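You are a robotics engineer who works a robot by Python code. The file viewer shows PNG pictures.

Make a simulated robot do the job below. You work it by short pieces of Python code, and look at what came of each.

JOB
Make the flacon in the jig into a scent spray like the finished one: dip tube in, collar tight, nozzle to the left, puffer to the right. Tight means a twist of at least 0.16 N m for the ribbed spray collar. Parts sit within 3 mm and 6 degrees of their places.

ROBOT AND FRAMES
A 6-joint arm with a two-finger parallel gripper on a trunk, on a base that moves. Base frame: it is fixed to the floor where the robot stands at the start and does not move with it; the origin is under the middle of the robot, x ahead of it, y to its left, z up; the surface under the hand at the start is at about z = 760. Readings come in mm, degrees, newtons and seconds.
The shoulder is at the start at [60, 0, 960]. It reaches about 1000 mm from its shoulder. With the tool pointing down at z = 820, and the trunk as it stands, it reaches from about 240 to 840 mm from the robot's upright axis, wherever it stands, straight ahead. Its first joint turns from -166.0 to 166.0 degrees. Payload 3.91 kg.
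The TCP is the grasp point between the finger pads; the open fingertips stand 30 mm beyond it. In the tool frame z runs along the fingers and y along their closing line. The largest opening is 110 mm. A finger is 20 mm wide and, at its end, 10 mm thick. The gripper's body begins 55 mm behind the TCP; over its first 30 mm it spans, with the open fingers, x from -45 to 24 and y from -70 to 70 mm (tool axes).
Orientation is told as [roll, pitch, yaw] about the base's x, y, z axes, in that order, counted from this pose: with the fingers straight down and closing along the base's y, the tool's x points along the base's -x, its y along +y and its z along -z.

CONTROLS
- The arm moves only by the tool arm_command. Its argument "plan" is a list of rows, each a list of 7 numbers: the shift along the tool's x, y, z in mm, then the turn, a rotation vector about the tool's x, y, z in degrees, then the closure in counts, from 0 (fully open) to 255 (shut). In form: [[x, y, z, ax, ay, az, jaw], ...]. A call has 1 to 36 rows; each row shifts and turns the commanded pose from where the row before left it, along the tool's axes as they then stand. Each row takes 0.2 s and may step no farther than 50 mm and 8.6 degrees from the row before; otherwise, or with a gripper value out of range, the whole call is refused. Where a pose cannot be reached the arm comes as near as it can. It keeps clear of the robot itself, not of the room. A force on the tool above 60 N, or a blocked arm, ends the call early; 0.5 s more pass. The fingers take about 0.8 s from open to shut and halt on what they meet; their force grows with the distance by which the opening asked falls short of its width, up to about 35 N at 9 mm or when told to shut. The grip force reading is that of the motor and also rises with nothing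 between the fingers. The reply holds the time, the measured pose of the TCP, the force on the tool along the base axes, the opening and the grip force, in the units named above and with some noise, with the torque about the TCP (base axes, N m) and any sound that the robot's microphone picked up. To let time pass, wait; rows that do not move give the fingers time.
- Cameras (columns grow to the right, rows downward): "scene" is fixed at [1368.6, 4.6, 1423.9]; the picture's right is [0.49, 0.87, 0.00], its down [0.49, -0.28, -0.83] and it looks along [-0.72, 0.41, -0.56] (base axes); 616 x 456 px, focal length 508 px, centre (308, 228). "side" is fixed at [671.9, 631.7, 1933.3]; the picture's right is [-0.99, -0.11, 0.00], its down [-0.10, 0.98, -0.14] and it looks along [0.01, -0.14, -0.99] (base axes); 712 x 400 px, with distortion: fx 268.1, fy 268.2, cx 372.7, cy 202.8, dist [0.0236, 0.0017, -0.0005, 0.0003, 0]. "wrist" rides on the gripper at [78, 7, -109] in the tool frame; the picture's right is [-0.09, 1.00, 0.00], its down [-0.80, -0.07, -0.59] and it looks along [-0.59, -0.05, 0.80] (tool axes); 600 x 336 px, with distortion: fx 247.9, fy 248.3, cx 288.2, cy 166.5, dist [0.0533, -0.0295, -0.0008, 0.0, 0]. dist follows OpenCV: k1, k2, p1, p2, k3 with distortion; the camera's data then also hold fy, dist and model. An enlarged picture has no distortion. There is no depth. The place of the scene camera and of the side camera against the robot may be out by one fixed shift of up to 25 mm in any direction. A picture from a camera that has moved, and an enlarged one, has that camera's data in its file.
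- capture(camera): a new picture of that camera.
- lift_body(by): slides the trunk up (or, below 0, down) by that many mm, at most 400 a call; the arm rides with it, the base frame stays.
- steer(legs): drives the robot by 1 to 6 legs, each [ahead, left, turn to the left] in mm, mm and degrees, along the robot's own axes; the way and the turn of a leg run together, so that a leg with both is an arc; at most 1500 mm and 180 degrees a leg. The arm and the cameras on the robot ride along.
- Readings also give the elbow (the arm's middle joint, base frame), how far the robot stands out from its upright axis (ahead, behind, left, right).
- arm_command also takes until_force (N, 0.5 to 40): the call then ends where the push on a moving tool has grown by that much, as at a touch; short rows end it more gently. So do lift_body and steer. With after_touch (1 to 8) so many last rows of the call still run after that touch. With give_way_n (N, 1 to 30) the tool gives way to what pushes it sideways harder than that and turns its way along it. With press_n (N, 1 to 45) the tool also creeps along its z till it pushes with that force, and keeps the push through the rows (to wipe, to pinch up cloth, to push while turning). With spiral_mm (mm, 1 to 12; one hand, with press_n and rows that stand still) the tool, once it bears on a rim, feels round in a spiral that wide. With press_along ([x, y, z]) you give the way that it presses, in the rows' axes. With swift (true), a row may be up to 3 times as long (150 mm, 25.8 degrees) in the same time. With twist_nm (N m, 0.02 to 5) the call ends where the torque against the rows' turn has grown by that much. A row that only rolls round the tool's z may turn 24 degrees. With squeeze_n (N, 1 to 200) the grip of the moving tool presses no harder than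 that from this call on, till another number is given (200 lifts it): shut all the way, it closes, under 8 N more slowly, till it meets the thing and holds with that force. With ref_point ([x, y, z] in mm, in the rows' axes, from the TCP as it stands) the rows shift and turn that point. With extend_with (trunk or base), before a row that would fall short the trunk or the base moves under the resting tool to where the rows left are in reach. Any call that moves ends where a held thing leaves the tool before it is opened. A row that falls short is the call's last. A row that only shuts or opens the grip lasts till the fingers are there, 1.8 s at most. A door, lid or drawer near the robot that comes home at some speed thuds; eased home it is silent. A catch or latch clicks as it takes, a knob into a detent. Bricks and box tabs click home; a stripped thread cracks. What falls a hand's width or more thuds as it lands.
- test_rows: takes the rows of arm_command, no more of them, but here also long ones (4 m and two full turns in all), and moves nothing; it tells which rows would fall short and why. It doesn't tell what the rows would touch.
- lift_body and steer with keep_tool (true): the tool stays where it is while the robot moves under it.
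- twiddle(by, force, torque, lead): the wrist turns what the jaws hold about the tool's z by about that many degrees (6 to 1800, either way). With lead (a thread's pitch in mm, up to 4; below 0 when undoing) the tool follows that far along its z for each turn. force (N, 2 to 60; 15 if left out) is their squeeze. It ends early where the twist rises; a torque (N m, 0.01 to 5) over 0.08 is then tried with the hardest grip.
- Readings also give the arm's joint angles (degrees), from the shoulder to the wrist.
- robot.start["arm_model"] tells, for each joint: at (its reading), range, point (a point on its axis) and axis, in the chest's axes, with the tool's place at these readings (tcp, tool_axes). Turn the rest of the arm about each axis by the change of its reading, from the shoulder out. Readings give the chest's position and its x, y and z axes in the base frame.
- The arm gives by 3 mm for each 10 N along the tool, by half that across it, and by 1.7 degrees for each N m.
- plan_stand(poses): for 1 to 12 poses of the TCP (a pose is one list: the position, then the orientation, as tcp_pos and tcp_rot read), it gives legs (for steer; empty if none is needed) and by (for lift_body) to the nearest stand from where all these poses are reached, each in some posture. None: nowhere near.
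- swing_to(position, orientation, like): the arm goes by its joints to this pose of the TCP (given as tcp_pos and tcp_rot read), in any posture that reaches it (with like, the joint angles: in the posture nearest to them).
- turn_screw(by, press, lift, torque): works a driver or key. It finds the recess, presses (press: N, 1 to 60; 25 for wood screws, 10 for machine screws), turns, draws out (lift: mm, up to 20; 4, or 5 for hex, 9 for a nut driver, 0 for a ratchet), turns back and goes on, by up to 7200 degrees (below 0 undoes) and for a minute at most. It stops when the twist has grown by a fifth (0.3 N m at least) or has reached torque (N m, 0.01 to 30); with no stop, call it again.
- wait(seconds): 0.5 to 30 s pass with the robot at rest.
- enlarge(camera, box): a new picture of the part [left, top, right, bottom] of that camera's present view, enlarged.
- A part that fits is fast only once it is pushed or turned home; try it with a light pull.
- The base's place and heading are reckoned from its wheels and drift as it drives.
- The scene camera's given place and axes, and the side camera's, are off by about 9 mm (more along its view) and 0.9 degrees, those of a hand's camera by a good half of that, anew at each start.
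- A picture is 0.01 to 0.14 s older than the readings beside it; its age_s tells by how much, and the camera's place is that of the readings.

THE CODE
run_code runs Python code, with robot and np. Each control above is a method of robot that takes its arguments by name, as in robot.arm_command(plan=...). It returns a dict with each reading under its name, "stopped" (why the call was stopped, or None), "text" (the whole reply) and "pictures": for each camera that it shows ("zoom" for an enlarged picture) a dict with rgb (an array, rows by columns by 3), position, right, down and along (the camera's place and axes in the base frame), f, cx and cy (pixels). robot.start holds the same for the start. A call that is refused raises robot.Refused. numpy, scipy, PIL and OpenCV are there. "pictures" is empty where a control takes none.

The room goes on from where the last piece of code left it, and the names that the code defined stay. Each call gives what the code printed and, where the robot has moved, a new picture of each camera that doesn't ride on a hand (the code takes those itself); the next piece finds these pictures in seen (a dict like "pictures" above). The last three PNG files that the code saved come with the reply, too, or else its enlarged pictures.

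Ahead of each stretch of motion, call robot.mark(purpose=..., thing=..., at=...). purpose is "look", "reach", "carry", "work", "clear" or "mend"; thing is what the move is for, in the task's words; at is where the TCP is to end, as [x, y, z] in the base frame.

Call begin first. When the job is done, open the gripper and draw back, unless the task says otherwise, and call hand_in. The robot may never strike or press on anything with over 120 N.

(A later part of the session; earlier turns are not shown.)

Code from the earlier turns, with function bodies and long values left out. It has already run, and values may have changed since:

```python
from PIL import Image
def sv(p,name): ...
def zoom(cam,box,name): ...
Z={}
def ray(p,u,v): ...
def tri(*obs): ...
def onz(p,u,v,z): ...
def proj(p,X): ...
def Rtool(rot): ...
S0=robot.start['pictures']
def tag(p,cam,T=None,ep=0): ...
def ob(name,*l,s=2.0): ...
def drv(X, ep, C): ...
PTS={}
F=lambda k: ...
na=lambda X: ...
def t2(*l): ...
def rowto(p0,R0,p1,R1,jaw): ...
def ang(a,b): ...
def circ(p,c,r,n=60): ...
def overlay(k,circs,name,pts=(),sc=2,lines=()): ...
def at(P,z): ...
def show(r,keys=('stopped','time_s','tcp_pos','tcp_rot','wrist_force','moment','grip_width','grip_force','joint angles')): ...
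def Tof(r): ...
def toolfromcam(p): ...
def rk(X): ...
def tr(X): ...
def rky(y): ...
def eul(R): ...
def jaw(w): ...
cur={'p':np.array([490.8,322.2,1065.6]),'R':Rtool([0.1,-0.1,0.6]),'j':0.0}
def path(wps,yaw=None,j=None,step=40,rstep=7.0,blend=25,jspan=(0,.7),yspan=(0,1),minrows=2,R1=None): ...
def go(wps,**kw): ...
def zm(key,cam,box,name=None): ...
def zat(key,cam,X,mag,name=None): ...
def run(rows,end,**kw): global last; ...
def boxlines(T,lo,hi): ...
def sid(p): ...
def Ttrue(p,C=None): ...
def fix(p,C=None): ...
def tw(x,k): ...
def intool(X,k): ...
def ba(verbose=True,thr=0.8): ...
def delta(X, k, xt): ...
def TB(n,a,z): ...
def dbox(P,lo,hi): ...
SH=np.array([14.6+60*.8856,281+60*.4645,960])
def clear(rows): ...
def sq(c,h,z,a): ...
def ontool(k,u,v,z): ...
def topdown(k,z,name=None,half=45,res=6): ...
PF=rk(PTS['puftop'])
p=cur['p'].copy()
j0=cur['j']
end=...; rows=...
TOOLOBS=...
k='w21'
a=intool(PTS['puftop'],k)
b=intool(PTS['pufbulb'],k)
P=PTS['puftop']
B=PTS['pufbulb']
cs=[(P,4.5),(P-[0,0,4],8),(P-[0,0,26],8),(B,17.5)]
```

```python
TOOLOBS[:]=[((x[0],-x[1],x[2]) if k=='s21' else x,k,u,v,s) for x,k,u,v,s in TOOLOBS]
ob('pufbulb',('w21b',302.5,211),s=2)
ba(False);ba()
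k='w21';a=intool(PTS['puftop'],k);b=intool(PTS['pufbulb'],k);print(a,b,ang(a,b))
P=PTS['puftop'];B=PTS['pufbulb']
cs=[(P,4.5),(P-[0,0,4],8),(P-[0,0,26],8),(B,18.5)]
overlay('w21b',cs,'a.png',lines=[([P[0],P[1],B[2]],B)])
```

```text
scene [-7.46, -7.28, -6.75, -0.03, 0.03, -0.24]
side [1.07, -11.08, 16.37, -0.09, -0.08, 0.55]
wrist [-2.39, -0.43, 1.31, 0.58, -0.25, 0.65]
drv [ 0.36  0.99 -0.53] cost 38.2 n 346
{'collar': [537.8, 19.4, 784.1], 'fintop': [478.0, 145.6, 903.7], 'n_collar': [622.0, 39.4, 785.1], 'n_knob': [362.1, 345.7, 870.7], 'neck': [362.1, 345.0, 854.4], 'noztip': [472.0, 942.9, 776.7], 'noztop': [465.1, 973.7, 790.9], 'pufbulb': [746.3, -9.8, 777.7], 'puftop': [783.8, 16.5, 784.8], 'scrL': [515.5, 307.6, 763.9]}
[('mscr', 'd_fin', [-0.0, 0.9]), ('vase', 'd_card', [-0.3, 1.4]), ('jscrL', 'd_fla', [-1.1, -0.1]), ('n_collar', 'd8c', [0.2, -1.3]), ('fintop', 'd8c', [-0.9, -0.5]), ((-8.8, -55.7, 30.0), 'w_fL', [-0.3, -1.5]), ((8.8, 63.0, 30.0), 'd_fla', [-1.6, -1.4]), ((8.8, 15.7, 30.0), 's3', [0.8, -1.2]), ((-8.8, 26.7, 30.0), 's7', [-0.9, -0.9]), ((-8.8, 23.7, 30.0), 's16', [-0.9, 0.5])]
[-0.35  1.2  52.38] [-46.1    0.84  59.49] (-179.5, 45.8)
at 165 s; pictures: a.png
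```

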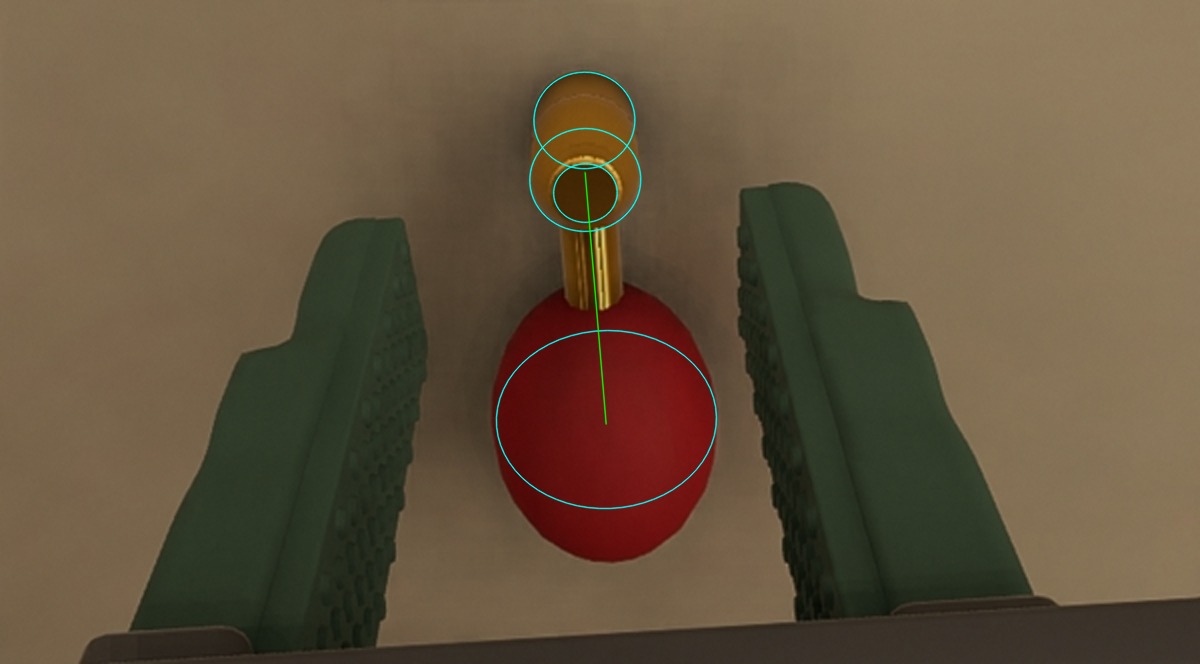

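```python
d=delta(PTS['puftop']-[0,0,21.5],'w21',[0,0,30]);print(d)
tgt=cur['p']+d
rows,end=path([[tgt[0],tgt[1],tgt[2]+26],tgt],step=13,blend=10)
r=run(rows,end)
zat('w22a','wrist',PTS['puftop']+[-14,-10,-8],2.5,'a.png')
im=Z['w22a']['rgb'].astype(int);u,v=proj(F('w22a'),PTS['puftop']-[0,0,12]).round().astype(int)
px=im[v-4:v+5,u-4:u+5].mean((0,1));print(px)
if px[0]>2*px[2]:
    r=run([[0,0,0,0,0,0,255]],{'j':255})
zat('w22','wrist',PTS['puftop']+[-14,-10,-8],2.5,'b.png')
zat('s22','scene',PTS['puftop']+[-14,-10,0],6,'c.png')
```

```text
[  0.40335356  -1.16189316 -43.88264011]
{'stopped': None, 'time_s': 166.4, 'tcp_pos': [782.9, 22.9, 793.5], 'tcp_rot': [0.0, 0.0, -144.0], 'wrist_force': [-0.1, -0.9, -0.4], 'moment': [0.01, 0.01, 0.01], 'grip_width': 39.7, 'grip_force': 0.0, 'joint angles': [44.6, 79.6, 0.0, 16.1, 0.0, 84.2, 127.1]}
 cmd [783.9  21.9 794.1] [   0.      0.   -143.93]  cam-derived [784.1  22.8 792.8] [ 9.0000e-02  1.0000e-02 -1.4396e+02]
 | ["joints allow a turn about the tool's z of: [40.0, -300.0]"]
[130.34567901  89.49382716  26.14814815]
{'stopped': None, 'time_s': 167.2, 'tcp_pos': [783.9, 23.2, 793.8], 'tcp_rot': [-0.1, -0.1, -144.0], 'wrist_force': [0.2, 0.1, -1.1], 'moment': [0.01, -0.02, 0.03], 'grip_width': 15.0, 'grip_force': 35.5, 'joint angles': [44.6, 79.8, 0.0, 15.8, 0.0, 84.4, 127.1]}
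 cmd [783.9  21.9 794.1] [   0.      0.   -143.93]  cam-derived [782.6  22.  793.4] [-1.0000e-02 -1.0000e-01 -1.4403e+02]
 | ['mean force: [0.06, -0.21, -0.1]', "joints allow a turn about the tool's z of: [40.0, -300.0]"]
at 167 s; pictures: scene, side, a.png, b.png, c.png
```

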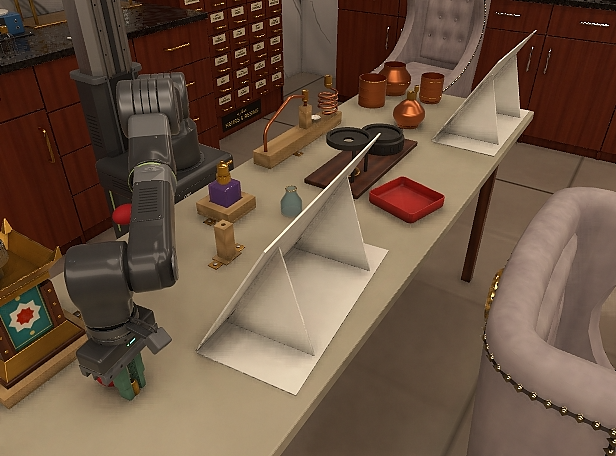

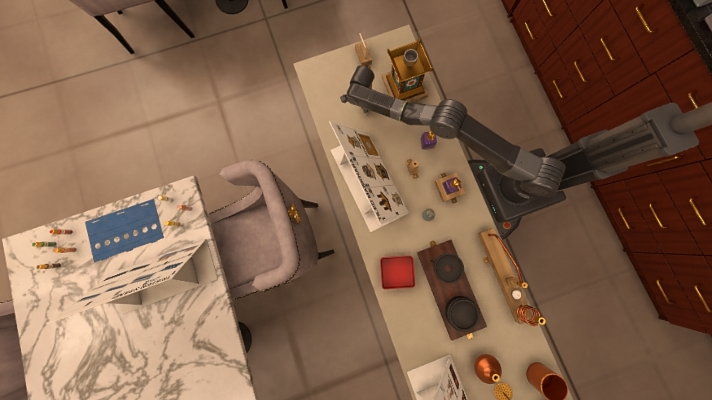

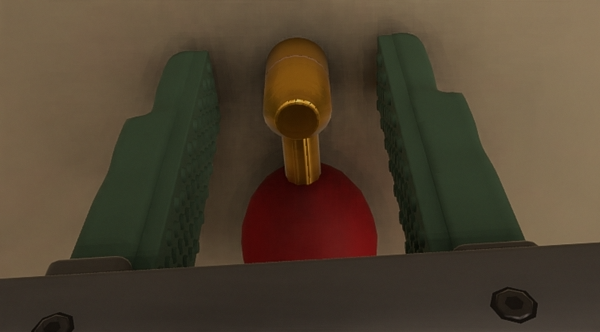

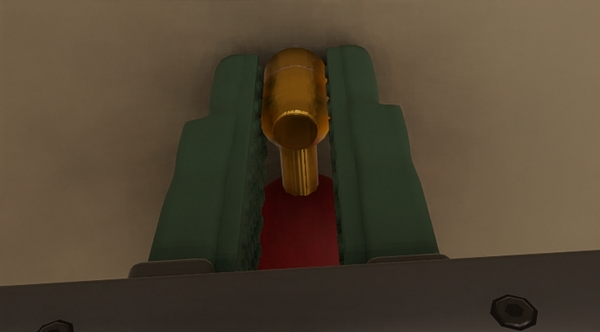

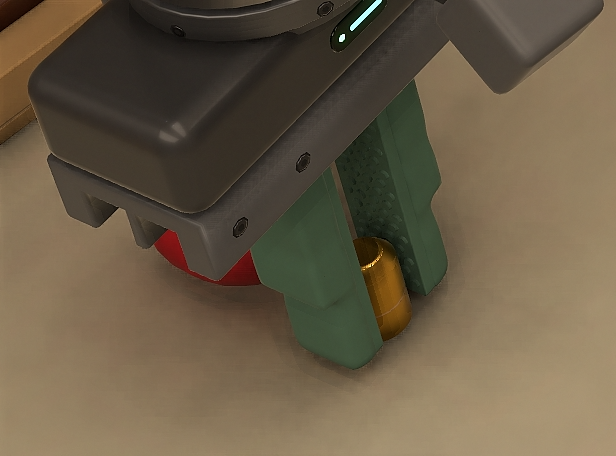

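```python
robot.mark(purpose='carry',thing='puffer',at=[359.,346.4,920.])
p=cur['p'].copy()
rows,end=path([[p[0],p[1],900],[660,115,985],[359,346.4,990],[359,346.4,934]],yaw=rky(-61.8),yspan=(.12,.85),blend=[45,70,35],step=42)
print(len(rows),clear(rows),robot.test_rows(plan=rows)['text'])
r=run(rows,end)
zat('w23','wrist',PTS['neck']+[0,0,52],4,'a.png')
zat('s23','scene',PTS['neck']+[10,-18,45],7,'b.png')
```

```text
19 {} every row is in reach
{'stopped': None, 'time_s': 172.0, 'tcp_pos': [358.8, 347.2, 933.1], 'tcp_rot': [0.0, 0.1, -61.4], 'wrist_force': [-0.1, -0.1, 0.1], 'moment': [0.0, 0.03, -0.01], 'grip_width': 14.9, 'grip_force': 35.1, 'joint angles': [7.7, 10.3, 0.0, 116.0, 0.1, 53.8, 81.4]}
 cmd [359.  346.4 934. ] [  0.     0.   -61.27]  cam-derived [359.7 347.7 931.7] [-5.000e-02  9.000e-02 -6.147e+01]
 | ["joints allow a turn about the tool's z of: [90.0, -250.0]"]
at 172 s; pictures: scene, side, a.png, b.png
```

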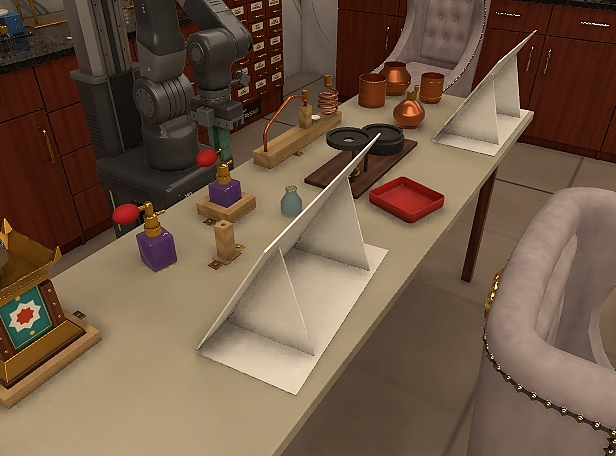

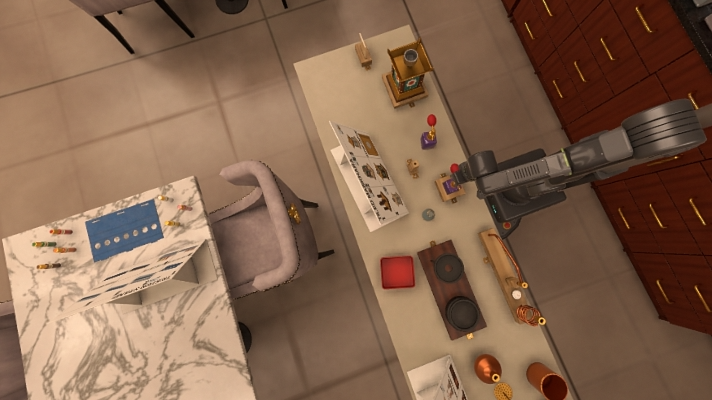

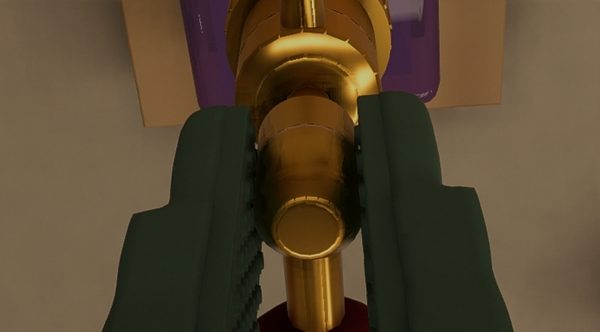

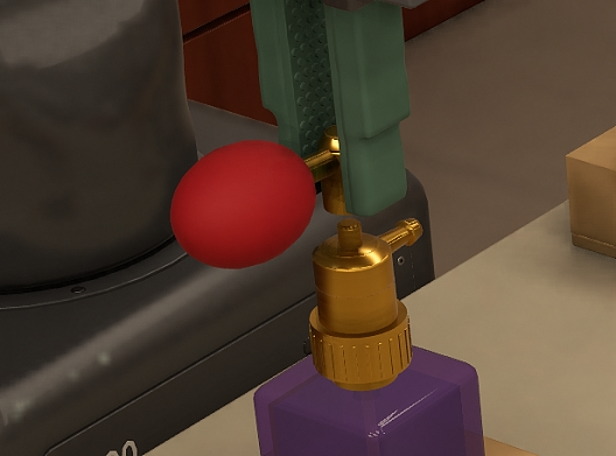

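```python
k='w23'
zat('s23b','scene',PTS['neck']+[0,0,45],12)
ct=ontool(k,308.5,230,8.5);print('cap top in tool',ct)
P=tw(ct,k);pin=np.array([PTS['neck'][0],PTS['neck'][1],892.4])
print('pin in tool',intool(pin,k),P-pin)
cs=[(P,4.5),(P-[0,0,4],8),(P-[0,0,26],8),(pin,3.5),(pin-[0,0,7],9),(pin-[0,0,11],13),(pin-[0,0,33],13)]
overlay('w23',cs,'a.png');overlay('s23b',cs,'b.png');sv(Z['s23b'],'c.png')
```

```text
cap top in tool [-0.41640293  0.04160872  8.5       ]
pin in tool [ 0.21 -1.15 39.29] [ 1.39551441e+00 -2.35963992e-02  3.07891118e+01]
at 172 s; pictures: a.png, b.png, c.png
```

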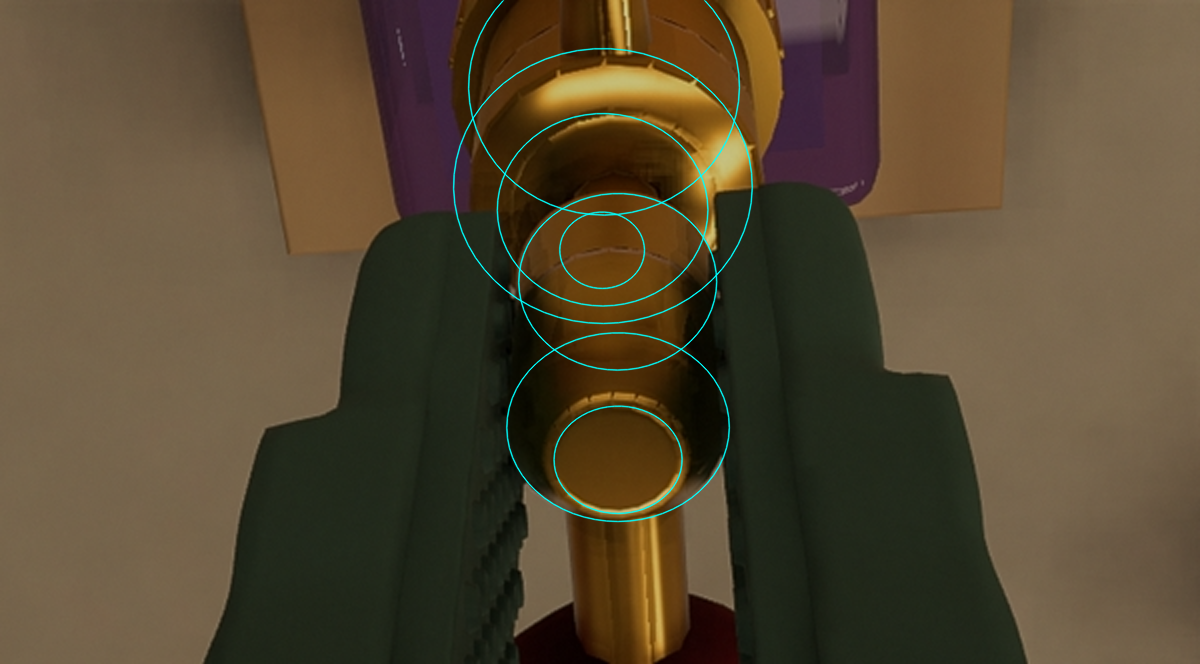

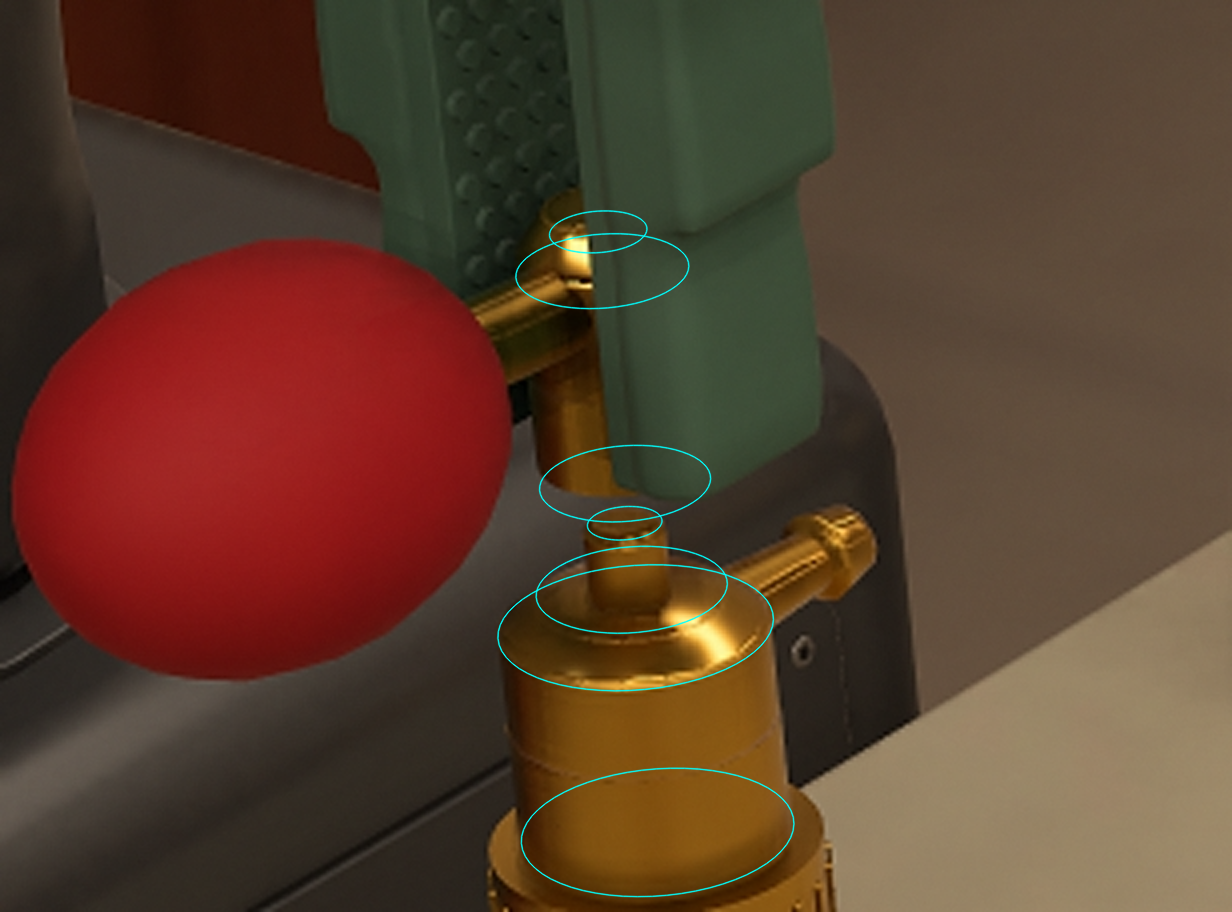

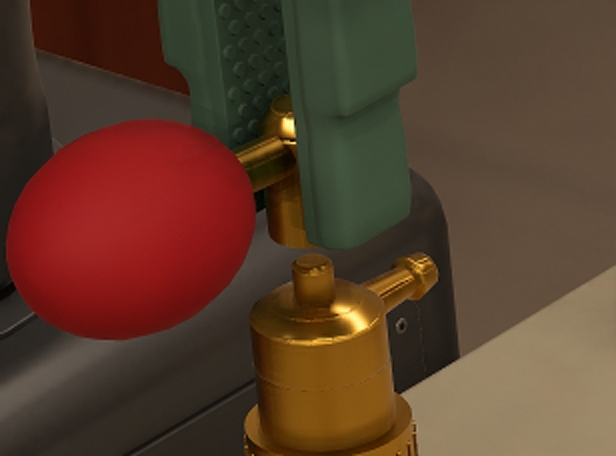

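```python
robot.mark(purpose='work',thing='puffer',at=[359.2,346.,920.])
rows=[[-0.4,0,1.0,0,0,0,255]]+[[0,0,1.5,0,0,0,255]]*13
p=cur['p']+cur['R']@np.array([-0.4,0,20.5])
r=run(rows,{'p':p},until_force=16)
zat('s24','scene',PTS['neck']+[10,-18,35],7,'a.png')
zat('w24','wrist',PTS['neck']+[0,0,40],3,'b.png')
```

```text
{'stopped': "stopped in row 14: the force on the tool changed by as much as was asked; the commanded pose now lies on the row's line, as far along as the tool got", 'time_s': 175.5, 'tcp_pos': [358.7, 346.2, 920.4], 'tcp_rot': [0.0, 0.0, -61.5], 'wrist_force': [-1.1, -0.1, 0.5], 'moment': [0.04, 0.03, 0.01], 'grip_width': 14.9, 'grip_force': 35.1, 'joint angles': [7.8, 11.9, 0.0, 117.1, 0.1, 51.0, 81.3]}
 cmd [359.2 346.  920.4] [  0.     0.   -61.27]  cam-derived [358.6 346.  919.9] [ -0.18   0.11 -61.5 ]
 | ["joints allow a turn about the tool's z of: [90.0, -250.0]", 'heard: snap']
at 176 s; pictures: scene, side, a.png, b.png
```

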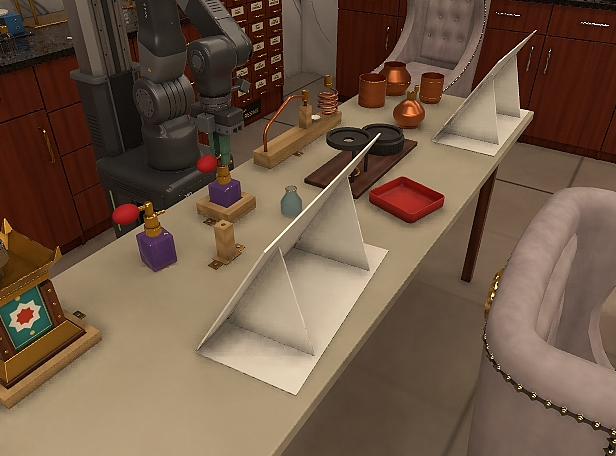

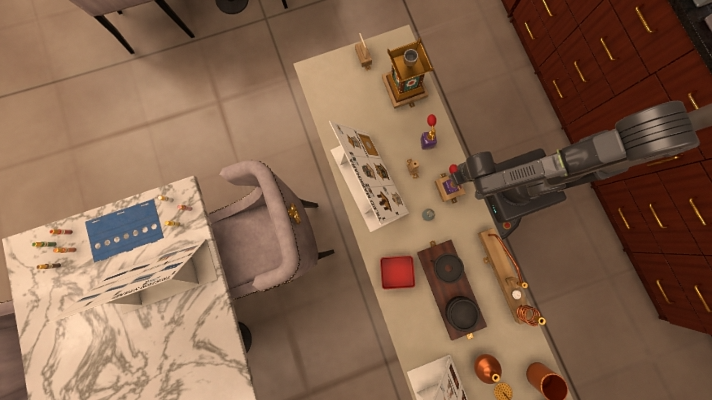

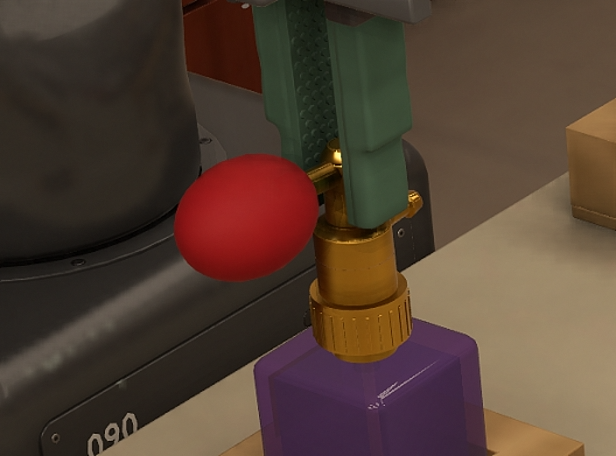

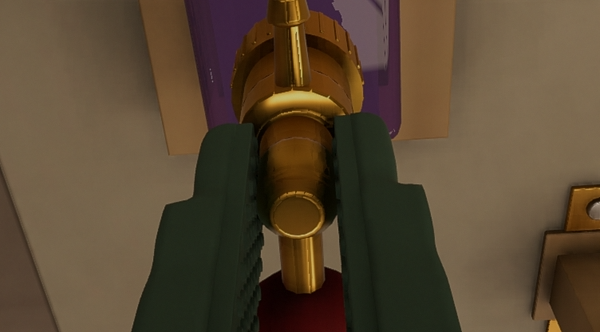

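```python
p=cur['p'].copy()
robot.mark(purpose='clear',thing='puffer',at=[float(p[0]),float(p[1]),1040.])
cur['j']=jaw(50)
rows,end=path([[p[0],p[1],1040]],step=30,j=0,jspan=(.2,.9))
r=run([[0,0,0,0,0,0,jaw(50)]]+rows,end)
zat('s25','scene',PTS['neck']+[8,-14,5],6,'a.png')
zat('w25','wrist',PTS['neck']+[8,-14,25],2.6,'b.png')
zat('d25','side',PTS['neck']+[8,-14,20],9,'c.png')
```

```text
{'stopped': None, 'time_s': 177.8, 'tcp_pos': [357.5, 346.5, 1039.6], 'tcp_rot': [0.2, 0.0, -61.6], 'wrist_force': [0.2, -0.7, 0.7], 'moment': [0.0, -0.01, -0.01], 'grip_width': 110.2, 'grip_force': 0.0, 'joint angles': [7.7, 0.4, 0.0, 105.3, 0.1, 74.1, 81.5]}
 cmd [ 359.2  346.  1040. ] [  0.     0.   -61.27]  cam-derived [ 358.3  347.  1038.3] [  0.35   0.08 -61.46]
 | ["joints allow a turn about the tool's z of: [90.0, -250.0]"]
at 178 s; pictures: scene, side, a.png, b.png, c.png
```

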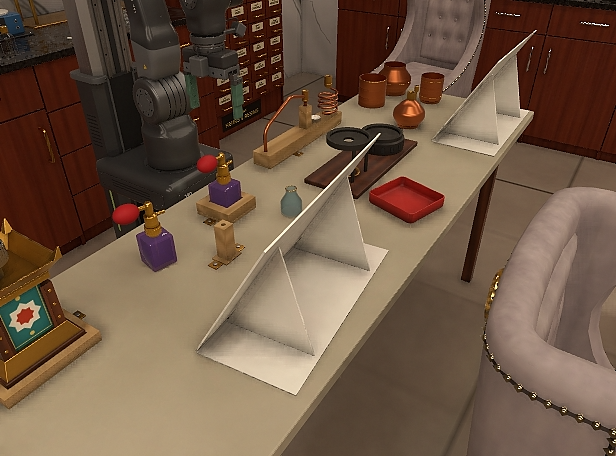

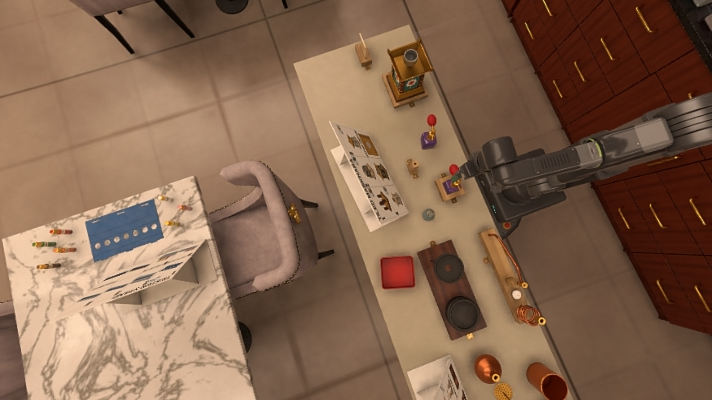

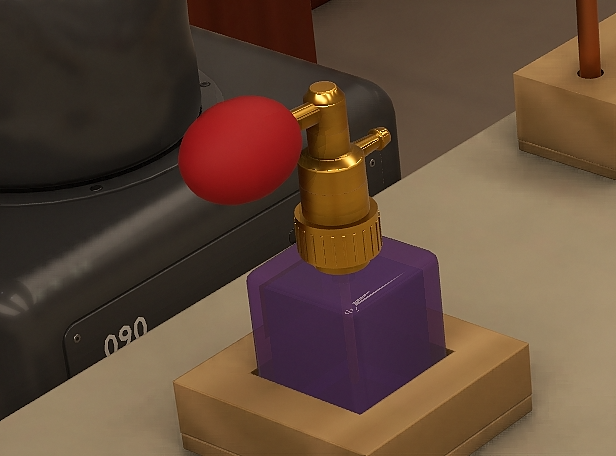

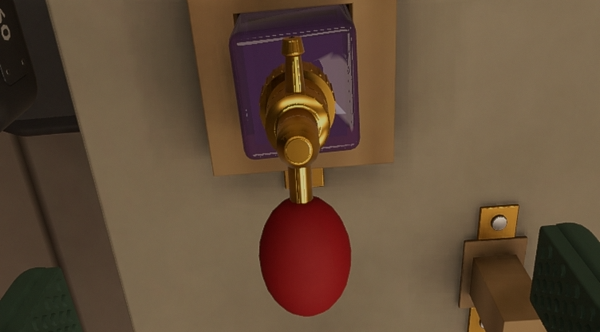

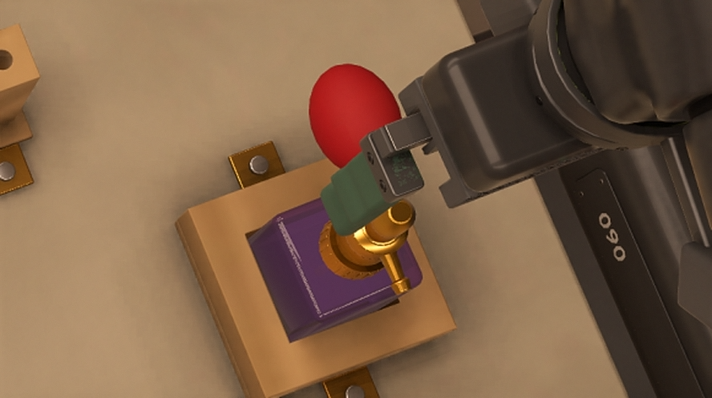

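```python
top,e=tri((F('s25'),323,87),(F('d25'),400,212),(F('w25'),298,150));print('top',top,e,'above neck base',top[2]-(PTS['neck'][2]-18),'(model: 75)')
bl,e=tri((F('s25'),240,150),(F('w25'),305,256));print('bulb',bl,e,ang(top,bl),bl[2]-top[2],'model',PTS['finbulb'][2]-PTS['fintop'][2])
f=F('w25');nt=onz(f,293,38,top[2]-33.3);ax=onz(f,298,150,top[2]);print('spout',ang(ax,nt),'bulb',ang(ax,onz(f,305,256,top[2]-7)),'model spout drop',PTS['fintop'][2]-PTS['finnoz'][2])
print('flacon',ang(onz(f,246,150,833),onz(f,230,42,833)),ang(onz(f,360,140,833),onz(f,355,30,833)),ang(onz(f,237,43,835),onz(f,349,30,835)))
P=top
cs=[(P,4.5),(P-[0,0,4],8),(P-[0,0,26],8),(P-[0,0,30],13),(P-[0,0,52],13),(P-[0,0,52.5],16),(P-[0,0,69],16),(P-[0,0,75],11)]
zat('s25b','scene',top-[0,0,40],9);overlay('s25b',cs,'a.png')
a=robot.capture(camera='scene')['pictures']['scene']['rgb'].astype(int);b=S0['scene']['rgb'].astype(int)
Image.fromarray(np.clip(np.abs(a-b)*3,0,255).astype(np.uint8)).save('b.png')
```

```text
top [362.6 344.9 911.1] [0.1, 0.5, 0.5] above neck base 74.73101375691056 (model: 75)
bulb [383.1 303.9 904. ] [0.5, 0.5] (-63.4, 45.8) -7.100000000000023 model -6.711542984418088
spout (115.9, 30.9) bulb (-63.4, 45.6) model spout drop 33.42620971922395
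flacon (118.6, 47.2) (118.8, 47.1) (28.4, 48.6)
at 178 s; pictures: a.png, b.png
```

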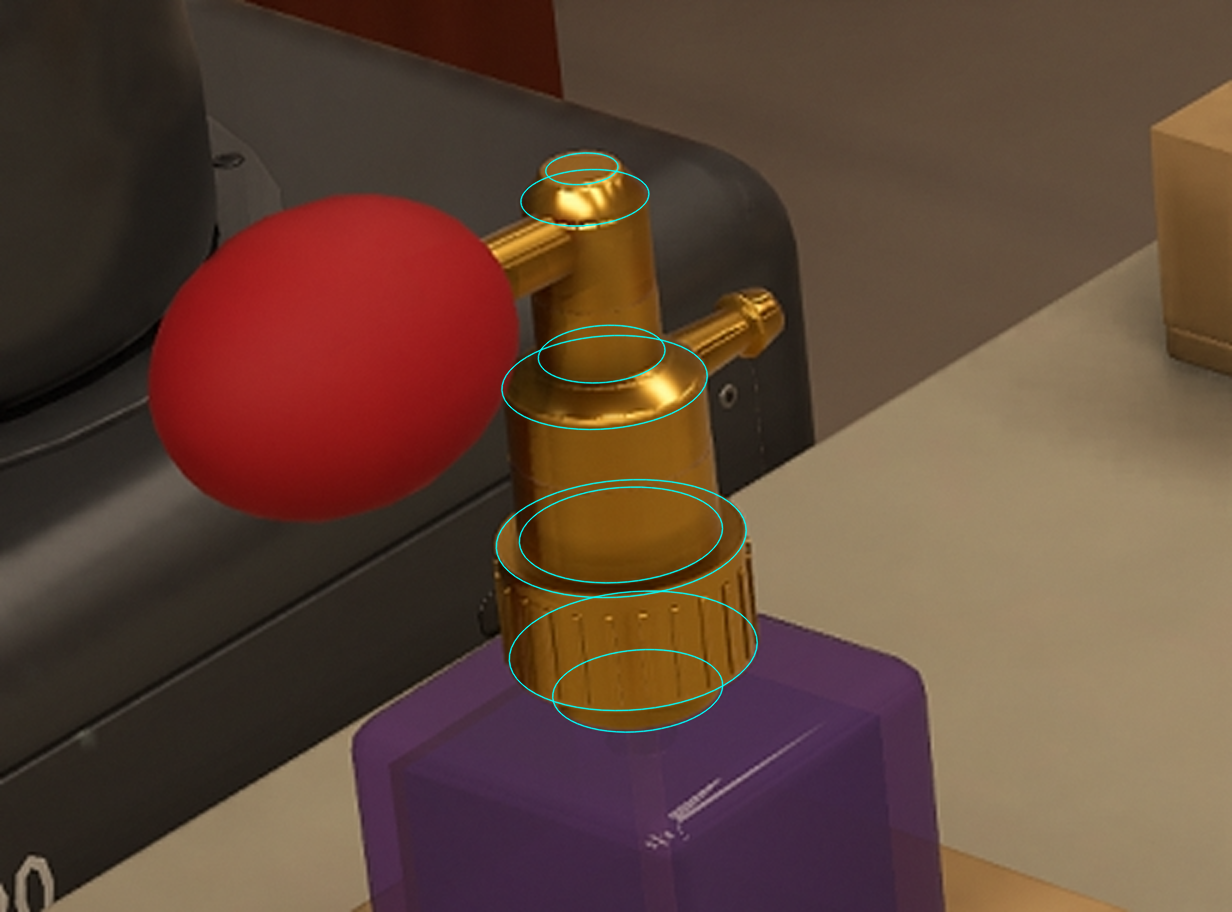

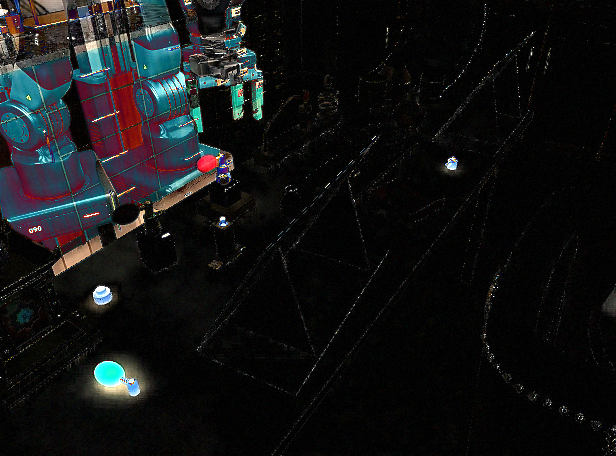

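Request:
hand_in()

```text
Handed in.
```

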